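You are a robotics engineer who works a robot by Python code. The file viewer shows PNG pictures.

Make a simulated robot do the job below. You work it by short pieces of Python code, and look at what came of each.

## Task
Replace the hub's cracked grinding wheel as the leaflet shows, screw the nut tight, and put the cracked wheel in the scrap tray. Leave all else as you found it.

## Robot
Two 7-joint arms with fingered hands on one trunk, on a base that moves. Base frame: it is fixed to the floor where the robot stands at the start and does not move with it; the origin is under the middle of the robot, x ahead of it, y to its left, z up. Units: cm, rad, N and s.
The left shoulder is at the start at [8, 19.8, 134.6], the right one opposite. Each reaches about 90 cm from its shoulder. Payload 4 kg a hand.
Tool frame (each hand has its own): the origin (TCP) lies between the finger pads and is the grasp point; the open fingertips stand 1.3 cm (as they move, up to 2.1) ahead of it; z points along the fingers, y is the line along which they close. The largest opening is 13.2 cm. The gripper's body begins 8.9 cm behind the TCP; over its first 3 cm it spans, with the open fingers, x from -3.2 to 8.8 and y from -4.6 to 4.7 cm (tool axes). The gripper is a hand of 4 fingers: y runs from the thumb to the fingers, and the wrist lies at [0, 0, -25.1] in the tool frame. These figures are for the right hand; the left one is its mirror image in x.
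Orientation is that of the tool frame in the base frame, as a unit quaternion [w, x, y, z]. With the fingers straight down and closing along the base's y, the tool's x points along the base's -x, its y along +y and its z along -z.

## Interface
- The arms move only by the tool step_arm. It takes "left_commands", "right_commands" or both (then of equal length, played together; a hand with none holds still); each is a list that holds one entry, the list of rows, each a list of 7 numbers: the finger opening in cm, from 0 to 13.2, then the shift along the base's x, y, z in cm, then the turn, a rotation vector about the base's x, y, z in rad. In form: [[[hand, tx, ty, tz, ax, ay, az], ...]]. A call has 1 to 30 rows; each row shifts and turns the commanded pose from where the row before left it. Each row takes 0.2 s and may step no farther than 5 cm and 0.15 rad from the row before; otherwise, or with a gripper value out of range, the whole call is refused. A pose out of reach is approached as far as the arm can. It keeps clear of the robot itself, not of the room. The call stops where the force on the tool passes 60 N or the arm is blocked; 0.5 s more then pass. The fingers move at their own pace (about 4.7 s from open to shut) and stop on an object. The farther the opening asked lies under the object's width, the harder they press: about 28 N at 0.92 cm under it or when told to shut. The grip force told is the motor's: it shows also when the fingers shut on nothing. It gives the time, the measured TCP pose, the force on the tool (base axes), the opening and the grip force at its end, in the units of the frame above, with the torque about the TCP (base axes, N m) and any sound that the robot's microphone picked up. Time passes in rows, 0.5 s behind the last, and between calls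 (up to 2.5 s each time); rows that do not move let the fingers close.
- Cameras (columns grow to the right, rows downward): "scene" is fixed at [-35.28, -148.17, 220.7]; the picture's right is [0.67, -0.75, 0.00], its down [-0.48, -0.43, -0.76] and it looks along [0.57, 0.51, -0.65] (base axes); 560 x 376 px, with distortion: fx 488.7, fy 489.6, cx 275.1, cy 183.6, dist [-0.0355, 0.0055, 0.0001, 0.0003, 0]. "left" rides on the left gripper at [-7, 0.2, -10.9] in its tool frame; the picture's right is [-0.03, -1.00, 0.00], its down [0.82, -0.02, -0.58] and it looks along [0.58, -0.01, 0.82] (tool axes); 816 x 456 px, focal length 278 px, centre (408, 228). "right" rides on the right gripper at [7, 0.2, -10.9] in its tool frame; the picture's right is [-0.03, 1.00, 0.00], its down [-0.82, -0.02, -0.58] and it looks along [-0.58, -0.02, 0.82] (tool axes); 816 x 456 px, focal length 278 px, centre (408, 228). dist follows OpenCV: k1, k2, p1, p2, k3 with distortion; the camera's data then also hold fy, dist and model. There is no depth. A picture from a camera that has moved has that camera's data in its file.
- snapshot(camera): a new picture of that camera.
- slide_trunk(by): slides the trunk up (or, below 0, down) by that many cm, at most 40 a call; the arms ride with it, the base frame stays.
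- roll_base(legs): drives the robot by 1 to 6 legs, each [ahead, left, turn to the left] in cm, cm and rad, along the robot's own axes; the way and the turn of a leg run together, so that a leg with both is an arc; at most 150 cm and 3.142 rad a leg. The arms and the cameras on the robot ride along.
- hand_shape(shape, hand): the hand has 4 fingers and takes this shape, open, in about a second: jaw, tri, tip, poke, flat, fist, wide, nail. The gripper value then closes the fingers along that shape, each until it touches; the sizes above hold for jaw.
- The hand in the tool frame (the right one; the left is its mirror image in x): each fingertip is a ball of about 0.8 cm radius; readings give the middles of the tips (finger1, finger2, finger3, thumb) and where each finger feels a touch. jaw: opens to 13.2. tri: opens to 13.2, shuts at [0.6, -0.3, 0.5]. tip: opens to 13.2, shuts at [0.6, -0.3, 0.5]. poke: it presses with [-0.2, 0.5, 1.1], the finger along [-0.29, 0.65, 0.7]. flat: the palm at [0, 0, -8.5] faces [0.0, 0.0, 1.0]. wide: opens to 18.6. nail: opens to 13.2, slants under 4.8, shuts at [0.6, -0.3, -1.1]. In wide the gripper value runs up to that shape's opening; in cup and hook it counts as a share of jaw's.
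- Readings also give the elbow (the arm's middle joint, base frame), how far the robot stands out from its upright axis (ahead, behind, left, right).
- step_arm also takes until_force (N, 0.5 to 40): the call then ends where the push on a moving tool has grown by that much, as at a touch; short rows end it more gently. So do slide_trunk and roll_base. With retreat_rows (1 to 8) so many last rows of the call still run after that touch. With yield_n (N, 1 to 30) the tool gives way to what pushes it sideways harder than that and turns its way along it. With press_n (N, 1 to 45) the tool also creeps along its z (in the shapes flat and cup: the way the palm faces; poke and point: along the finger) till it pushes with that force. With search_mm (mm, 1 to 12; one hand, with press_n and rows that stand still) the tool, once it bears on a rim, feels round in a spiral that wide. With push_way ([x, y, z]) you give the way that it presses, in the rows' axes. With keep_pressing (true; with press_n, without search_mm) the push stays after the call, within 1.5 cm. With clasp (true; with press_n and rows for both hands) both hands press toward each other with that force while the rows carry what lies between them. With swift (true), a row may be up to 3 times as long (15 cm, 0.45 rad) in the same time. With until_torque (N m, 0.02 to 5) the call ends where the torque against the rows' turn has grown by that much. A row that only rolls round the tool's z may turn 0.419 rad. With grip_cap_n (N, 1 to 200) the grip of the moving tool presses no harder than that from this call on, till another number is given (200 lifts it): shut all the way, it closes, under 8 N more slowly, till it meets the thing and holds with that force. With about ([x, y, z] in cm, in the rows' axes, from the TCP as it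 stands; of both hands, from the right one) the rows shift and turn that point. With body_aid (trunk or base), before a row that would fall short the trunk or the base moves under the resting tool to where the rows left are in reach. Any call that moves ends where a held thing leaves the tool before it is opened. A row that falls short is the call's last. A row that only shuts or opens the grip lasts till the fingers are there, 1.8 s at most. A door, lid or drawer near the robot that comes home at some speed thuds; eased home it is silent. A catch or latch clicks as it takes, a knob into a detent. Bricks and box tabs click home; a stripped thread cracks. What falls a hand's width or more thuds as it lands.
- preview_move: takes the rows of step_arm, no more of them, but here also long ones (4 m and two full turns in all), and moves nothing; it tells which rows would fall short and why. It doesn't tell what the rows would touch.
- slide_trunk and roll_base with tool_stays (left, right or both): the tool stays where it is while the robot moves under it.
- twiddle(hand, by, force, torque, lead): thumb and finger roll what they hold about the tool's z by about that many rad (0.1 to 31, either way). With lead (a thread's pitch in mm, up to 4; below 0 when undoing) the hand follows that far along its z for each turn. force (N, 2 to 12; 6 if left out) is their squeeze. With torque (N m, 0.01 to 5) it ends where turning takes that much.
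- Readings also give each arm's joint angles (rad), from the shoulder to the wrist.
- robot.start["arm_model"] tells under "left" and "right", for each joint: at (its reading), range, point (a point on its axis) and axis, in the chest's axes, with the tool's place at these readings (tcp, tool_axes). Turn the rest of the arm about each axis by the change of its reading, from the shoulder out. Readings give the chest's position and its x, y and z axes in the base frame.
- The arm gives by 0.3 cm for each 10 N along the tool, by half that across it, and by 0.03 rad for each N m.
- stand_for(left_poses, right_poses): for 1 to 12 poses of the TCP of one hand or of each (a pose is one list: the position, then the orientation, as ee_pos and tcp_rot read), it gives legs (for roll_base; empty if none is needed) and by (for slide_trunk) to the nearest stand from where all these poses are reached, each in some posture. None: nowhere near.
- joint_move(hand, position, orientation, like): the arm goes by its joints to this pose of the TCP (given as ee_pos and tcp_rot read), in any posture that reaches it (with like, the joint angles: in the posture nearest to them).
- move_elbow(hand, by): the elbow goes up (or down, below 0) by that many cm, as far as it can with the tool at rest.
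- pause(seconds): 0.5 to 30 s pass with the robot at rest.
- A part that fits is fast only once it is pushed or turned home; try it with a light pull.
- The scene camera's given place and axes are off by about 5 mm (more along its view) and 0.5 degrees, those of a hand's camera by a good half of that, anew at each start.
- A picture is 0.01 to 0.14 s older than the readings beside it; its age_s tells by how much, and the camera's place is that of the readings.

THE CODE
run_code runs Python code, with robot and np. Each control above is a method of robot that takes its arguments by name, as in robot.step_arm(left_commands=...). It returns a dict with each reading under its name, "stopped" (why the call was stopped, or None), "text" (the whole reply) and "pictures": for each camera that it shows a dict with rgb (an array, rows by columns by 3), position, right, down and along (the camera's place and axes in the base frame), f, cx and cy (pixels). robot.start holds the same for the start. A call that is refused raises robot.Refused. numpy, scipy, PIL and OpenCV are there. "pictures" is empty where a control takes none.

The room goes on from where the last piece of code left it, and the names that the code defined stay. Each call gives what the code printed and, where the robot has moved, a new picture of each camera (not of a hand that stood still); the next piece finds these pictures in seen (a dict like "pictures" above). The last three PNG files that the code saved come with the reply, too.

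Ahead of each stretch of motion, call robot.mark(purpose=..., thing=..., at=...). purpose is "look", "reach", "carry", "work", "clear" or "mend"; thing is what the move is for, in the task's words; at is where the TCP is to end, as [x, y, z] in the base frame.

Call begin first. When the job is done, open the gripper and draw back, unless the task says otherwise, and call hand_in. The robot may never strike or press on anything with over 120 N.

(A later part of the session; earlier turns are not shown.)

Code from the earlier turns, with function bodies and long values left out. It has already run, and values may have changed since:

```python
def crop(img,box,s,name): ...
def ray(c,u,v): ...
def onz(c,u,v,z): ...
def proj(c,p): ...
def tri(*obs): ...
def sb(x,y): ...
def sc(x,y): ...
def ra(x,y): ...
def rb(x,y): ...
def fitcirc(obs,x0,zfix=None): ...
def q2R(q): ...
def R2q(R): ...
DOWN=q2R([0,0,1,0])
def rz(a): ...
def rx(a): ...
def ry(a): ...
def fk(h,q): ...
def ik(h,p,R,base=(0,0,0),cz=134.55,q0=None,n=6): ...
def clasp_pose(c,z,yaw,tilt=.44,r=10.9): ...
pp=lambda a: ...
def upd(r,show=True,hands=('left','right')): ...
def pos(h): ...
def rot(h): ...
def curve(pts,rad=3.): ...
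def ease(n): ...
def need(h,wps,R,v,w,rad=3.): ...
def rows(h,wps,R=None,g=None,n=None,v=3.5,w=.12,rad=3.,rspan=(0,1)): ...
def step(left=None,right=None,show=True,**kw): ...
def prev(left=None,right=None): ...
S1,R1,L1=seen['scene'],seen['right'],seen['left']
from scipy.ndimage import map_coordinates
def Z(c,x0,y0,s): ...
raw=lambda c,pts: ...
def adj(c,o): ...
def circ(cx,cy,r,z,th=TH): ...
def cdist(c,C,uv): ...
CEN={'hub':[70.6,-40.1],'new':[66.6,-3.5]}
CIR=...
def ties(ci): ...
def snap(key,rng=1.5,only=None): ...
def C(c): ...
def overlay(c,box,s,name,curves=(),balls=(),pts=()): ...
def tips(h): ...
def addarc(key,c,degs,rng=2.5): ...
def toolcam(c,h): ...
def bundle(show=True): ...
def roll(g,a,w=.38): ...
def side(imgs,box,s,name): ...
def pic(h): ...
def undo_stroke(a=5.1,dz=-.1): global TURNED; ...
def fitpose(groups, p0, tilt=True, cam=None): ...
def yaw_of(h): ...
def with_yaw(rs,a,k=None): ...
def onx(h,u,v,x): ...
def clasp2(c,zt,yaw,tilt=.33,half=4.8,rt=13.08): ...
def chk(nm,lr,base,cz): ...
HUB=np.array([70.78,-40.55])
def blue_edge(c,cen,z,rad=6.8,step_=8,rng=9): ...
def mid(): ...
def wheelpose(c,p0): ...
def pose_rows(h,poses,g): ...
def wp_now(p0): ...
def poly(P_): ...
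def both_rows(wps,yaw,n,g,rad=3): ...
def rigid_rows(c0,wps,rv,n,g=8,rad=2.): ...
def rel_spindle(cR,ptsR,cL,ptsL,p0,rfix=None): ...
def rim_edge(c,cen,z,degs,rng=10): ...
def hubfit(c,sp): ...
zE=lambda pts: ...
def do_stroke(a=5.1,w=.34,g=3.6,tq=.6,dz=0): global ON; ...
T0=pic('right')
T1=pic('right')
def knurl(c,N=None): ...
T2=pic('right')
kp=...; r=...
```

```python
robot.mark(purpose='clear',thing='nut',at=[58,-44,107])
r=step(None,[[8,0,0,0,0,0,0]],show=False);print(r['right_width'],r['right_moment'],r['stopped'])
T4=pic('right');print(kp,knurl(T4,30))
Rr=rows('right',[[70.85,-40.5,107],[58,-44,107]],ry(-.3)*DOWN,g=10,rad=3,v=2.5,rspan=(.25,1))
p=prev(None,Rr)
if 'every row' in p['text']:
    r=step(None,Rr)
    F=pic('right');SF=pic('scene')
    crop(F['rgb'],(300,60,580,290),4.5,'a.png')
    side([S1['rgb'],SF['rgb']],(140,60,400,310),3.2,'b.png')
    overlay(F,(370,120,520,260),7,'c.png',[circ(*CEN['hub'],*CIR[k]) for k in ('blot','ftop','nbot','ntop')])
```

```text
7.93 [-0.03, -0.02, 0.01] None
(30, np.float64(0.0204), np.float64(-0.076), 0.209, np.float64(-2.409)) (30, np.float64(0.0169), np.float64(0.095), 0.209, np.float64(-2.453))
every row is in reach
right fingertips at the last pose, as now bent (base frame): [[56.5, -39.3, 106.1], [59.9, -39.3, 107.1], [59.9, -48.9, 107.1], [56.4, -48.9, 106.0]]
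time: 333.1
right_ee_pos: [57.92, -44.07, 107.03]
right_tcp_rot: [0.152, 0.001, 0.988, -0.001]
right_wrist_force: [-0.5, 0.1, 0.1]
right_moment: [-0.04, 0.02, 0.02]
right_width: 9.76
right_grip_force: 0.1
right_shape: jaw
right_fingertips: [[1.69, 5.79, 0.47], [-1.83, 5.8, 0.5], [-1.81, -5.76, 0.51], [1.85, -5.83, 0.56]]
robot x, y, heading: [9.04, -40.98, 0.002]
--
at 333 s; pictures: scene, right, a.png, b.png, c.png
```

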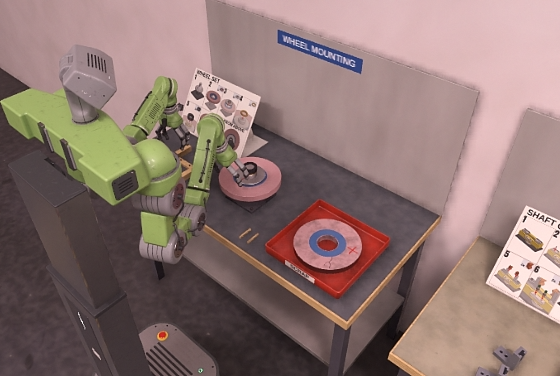

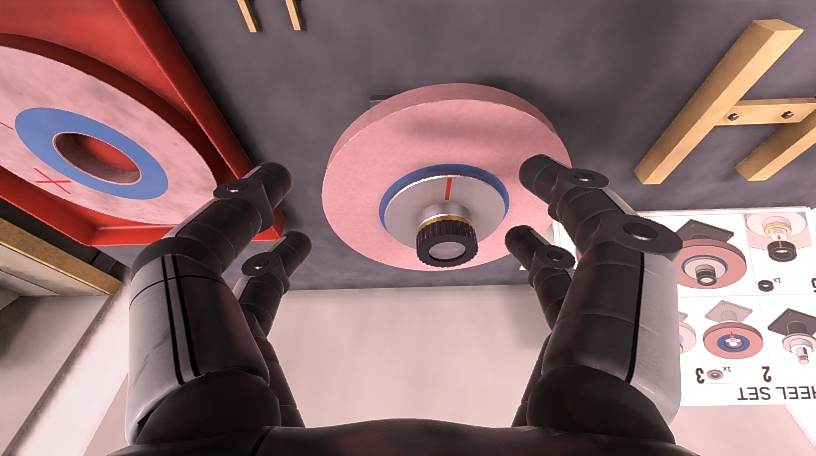

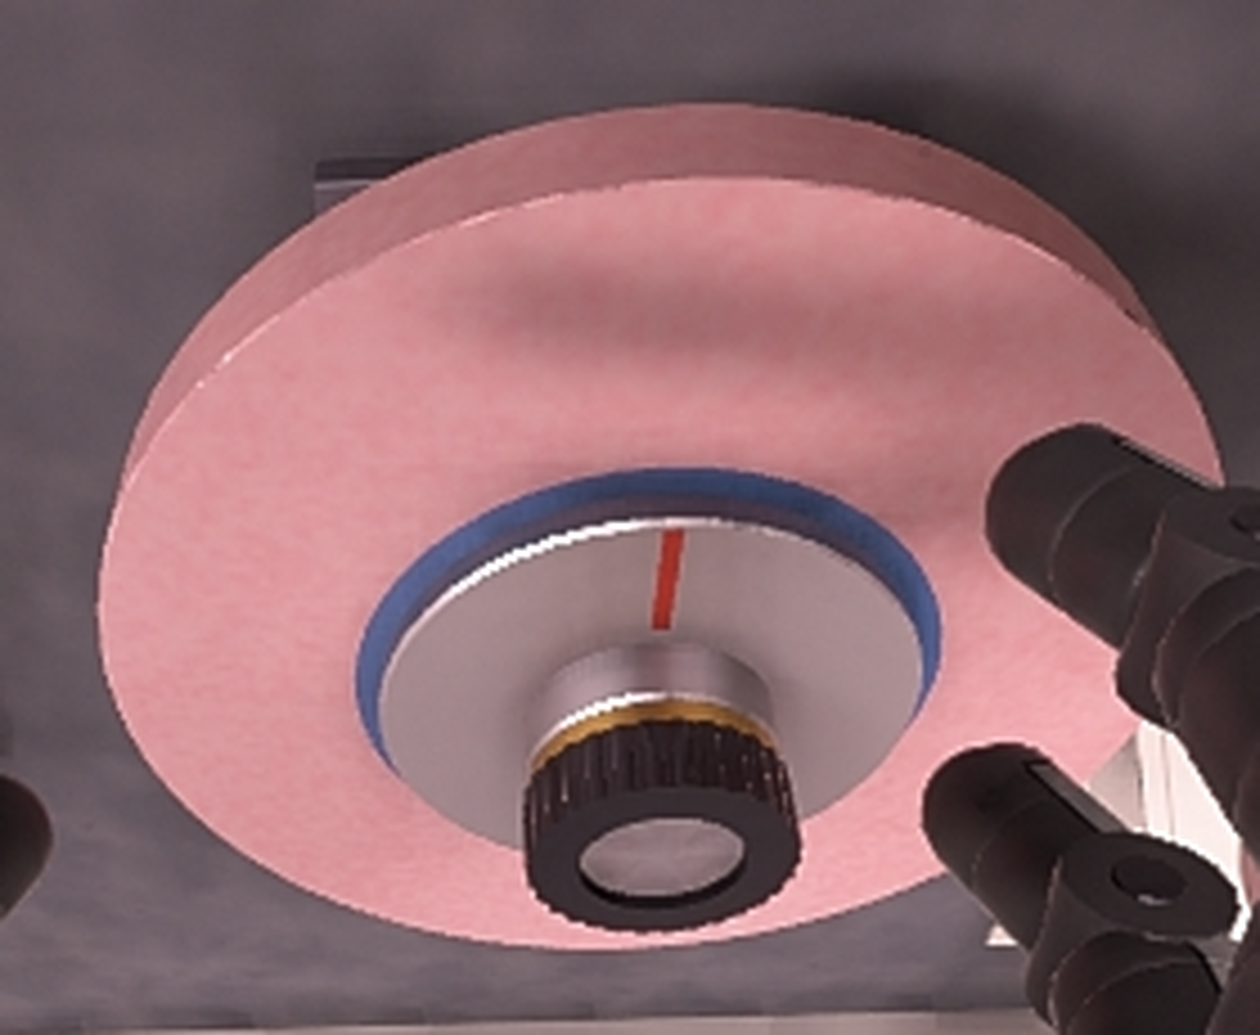

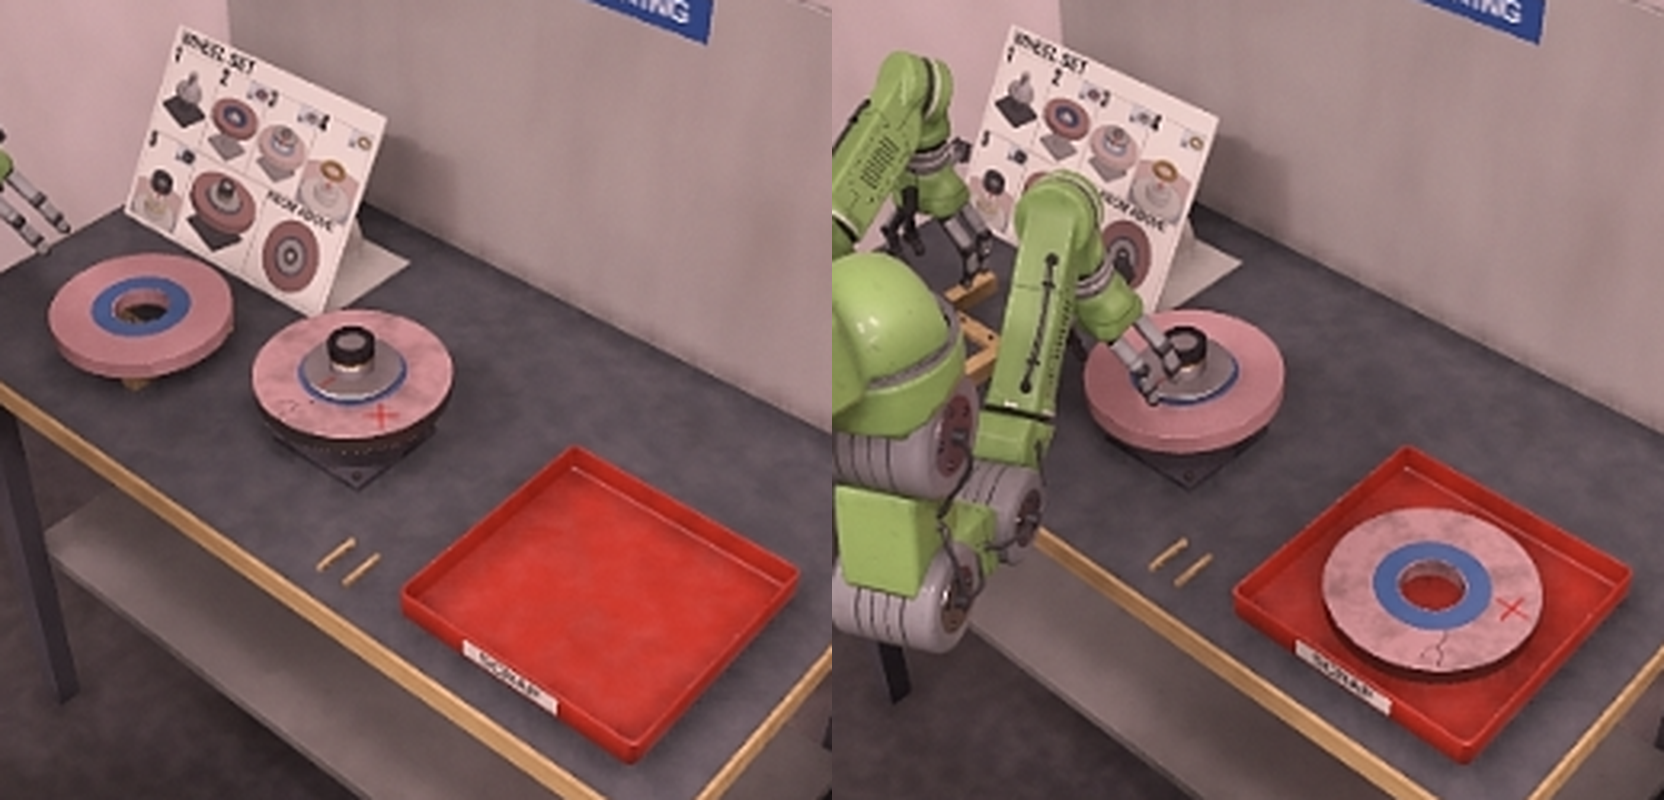

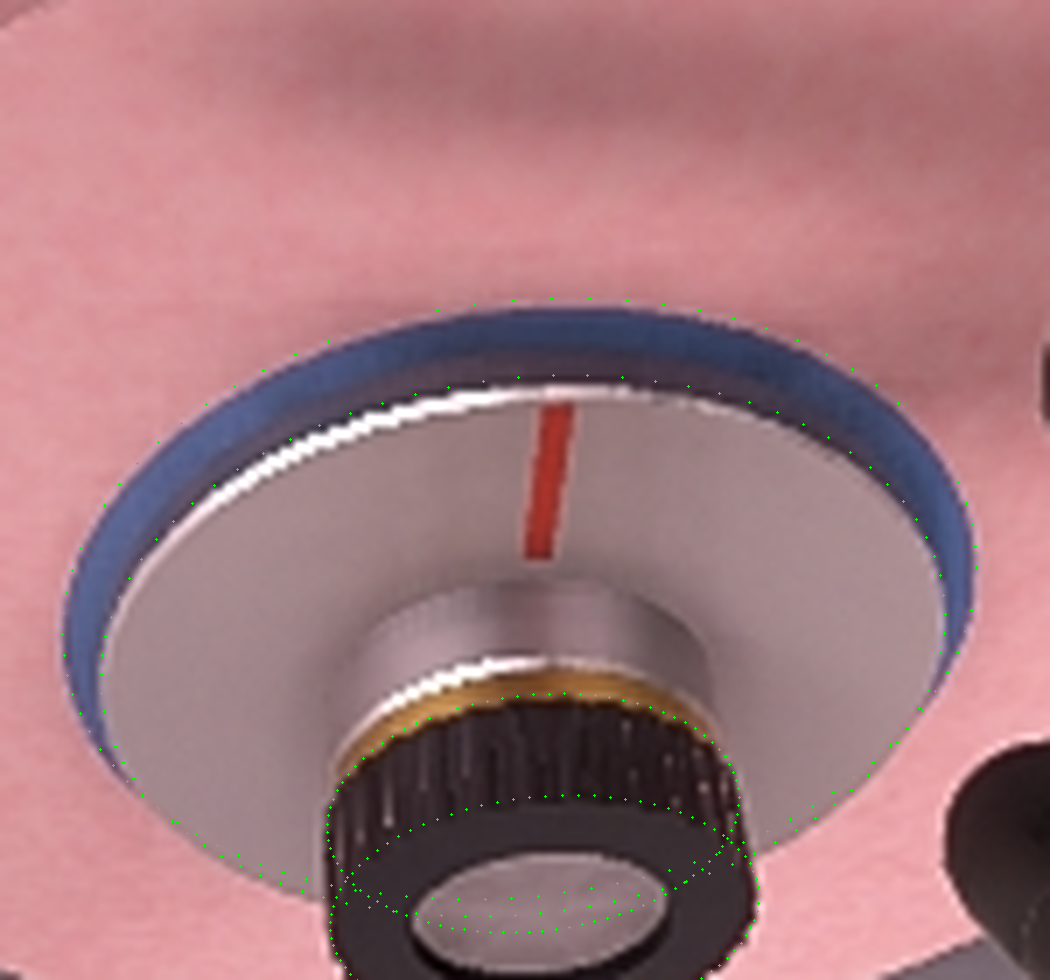

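Request:
hand_in()

```text
Handed in.
```

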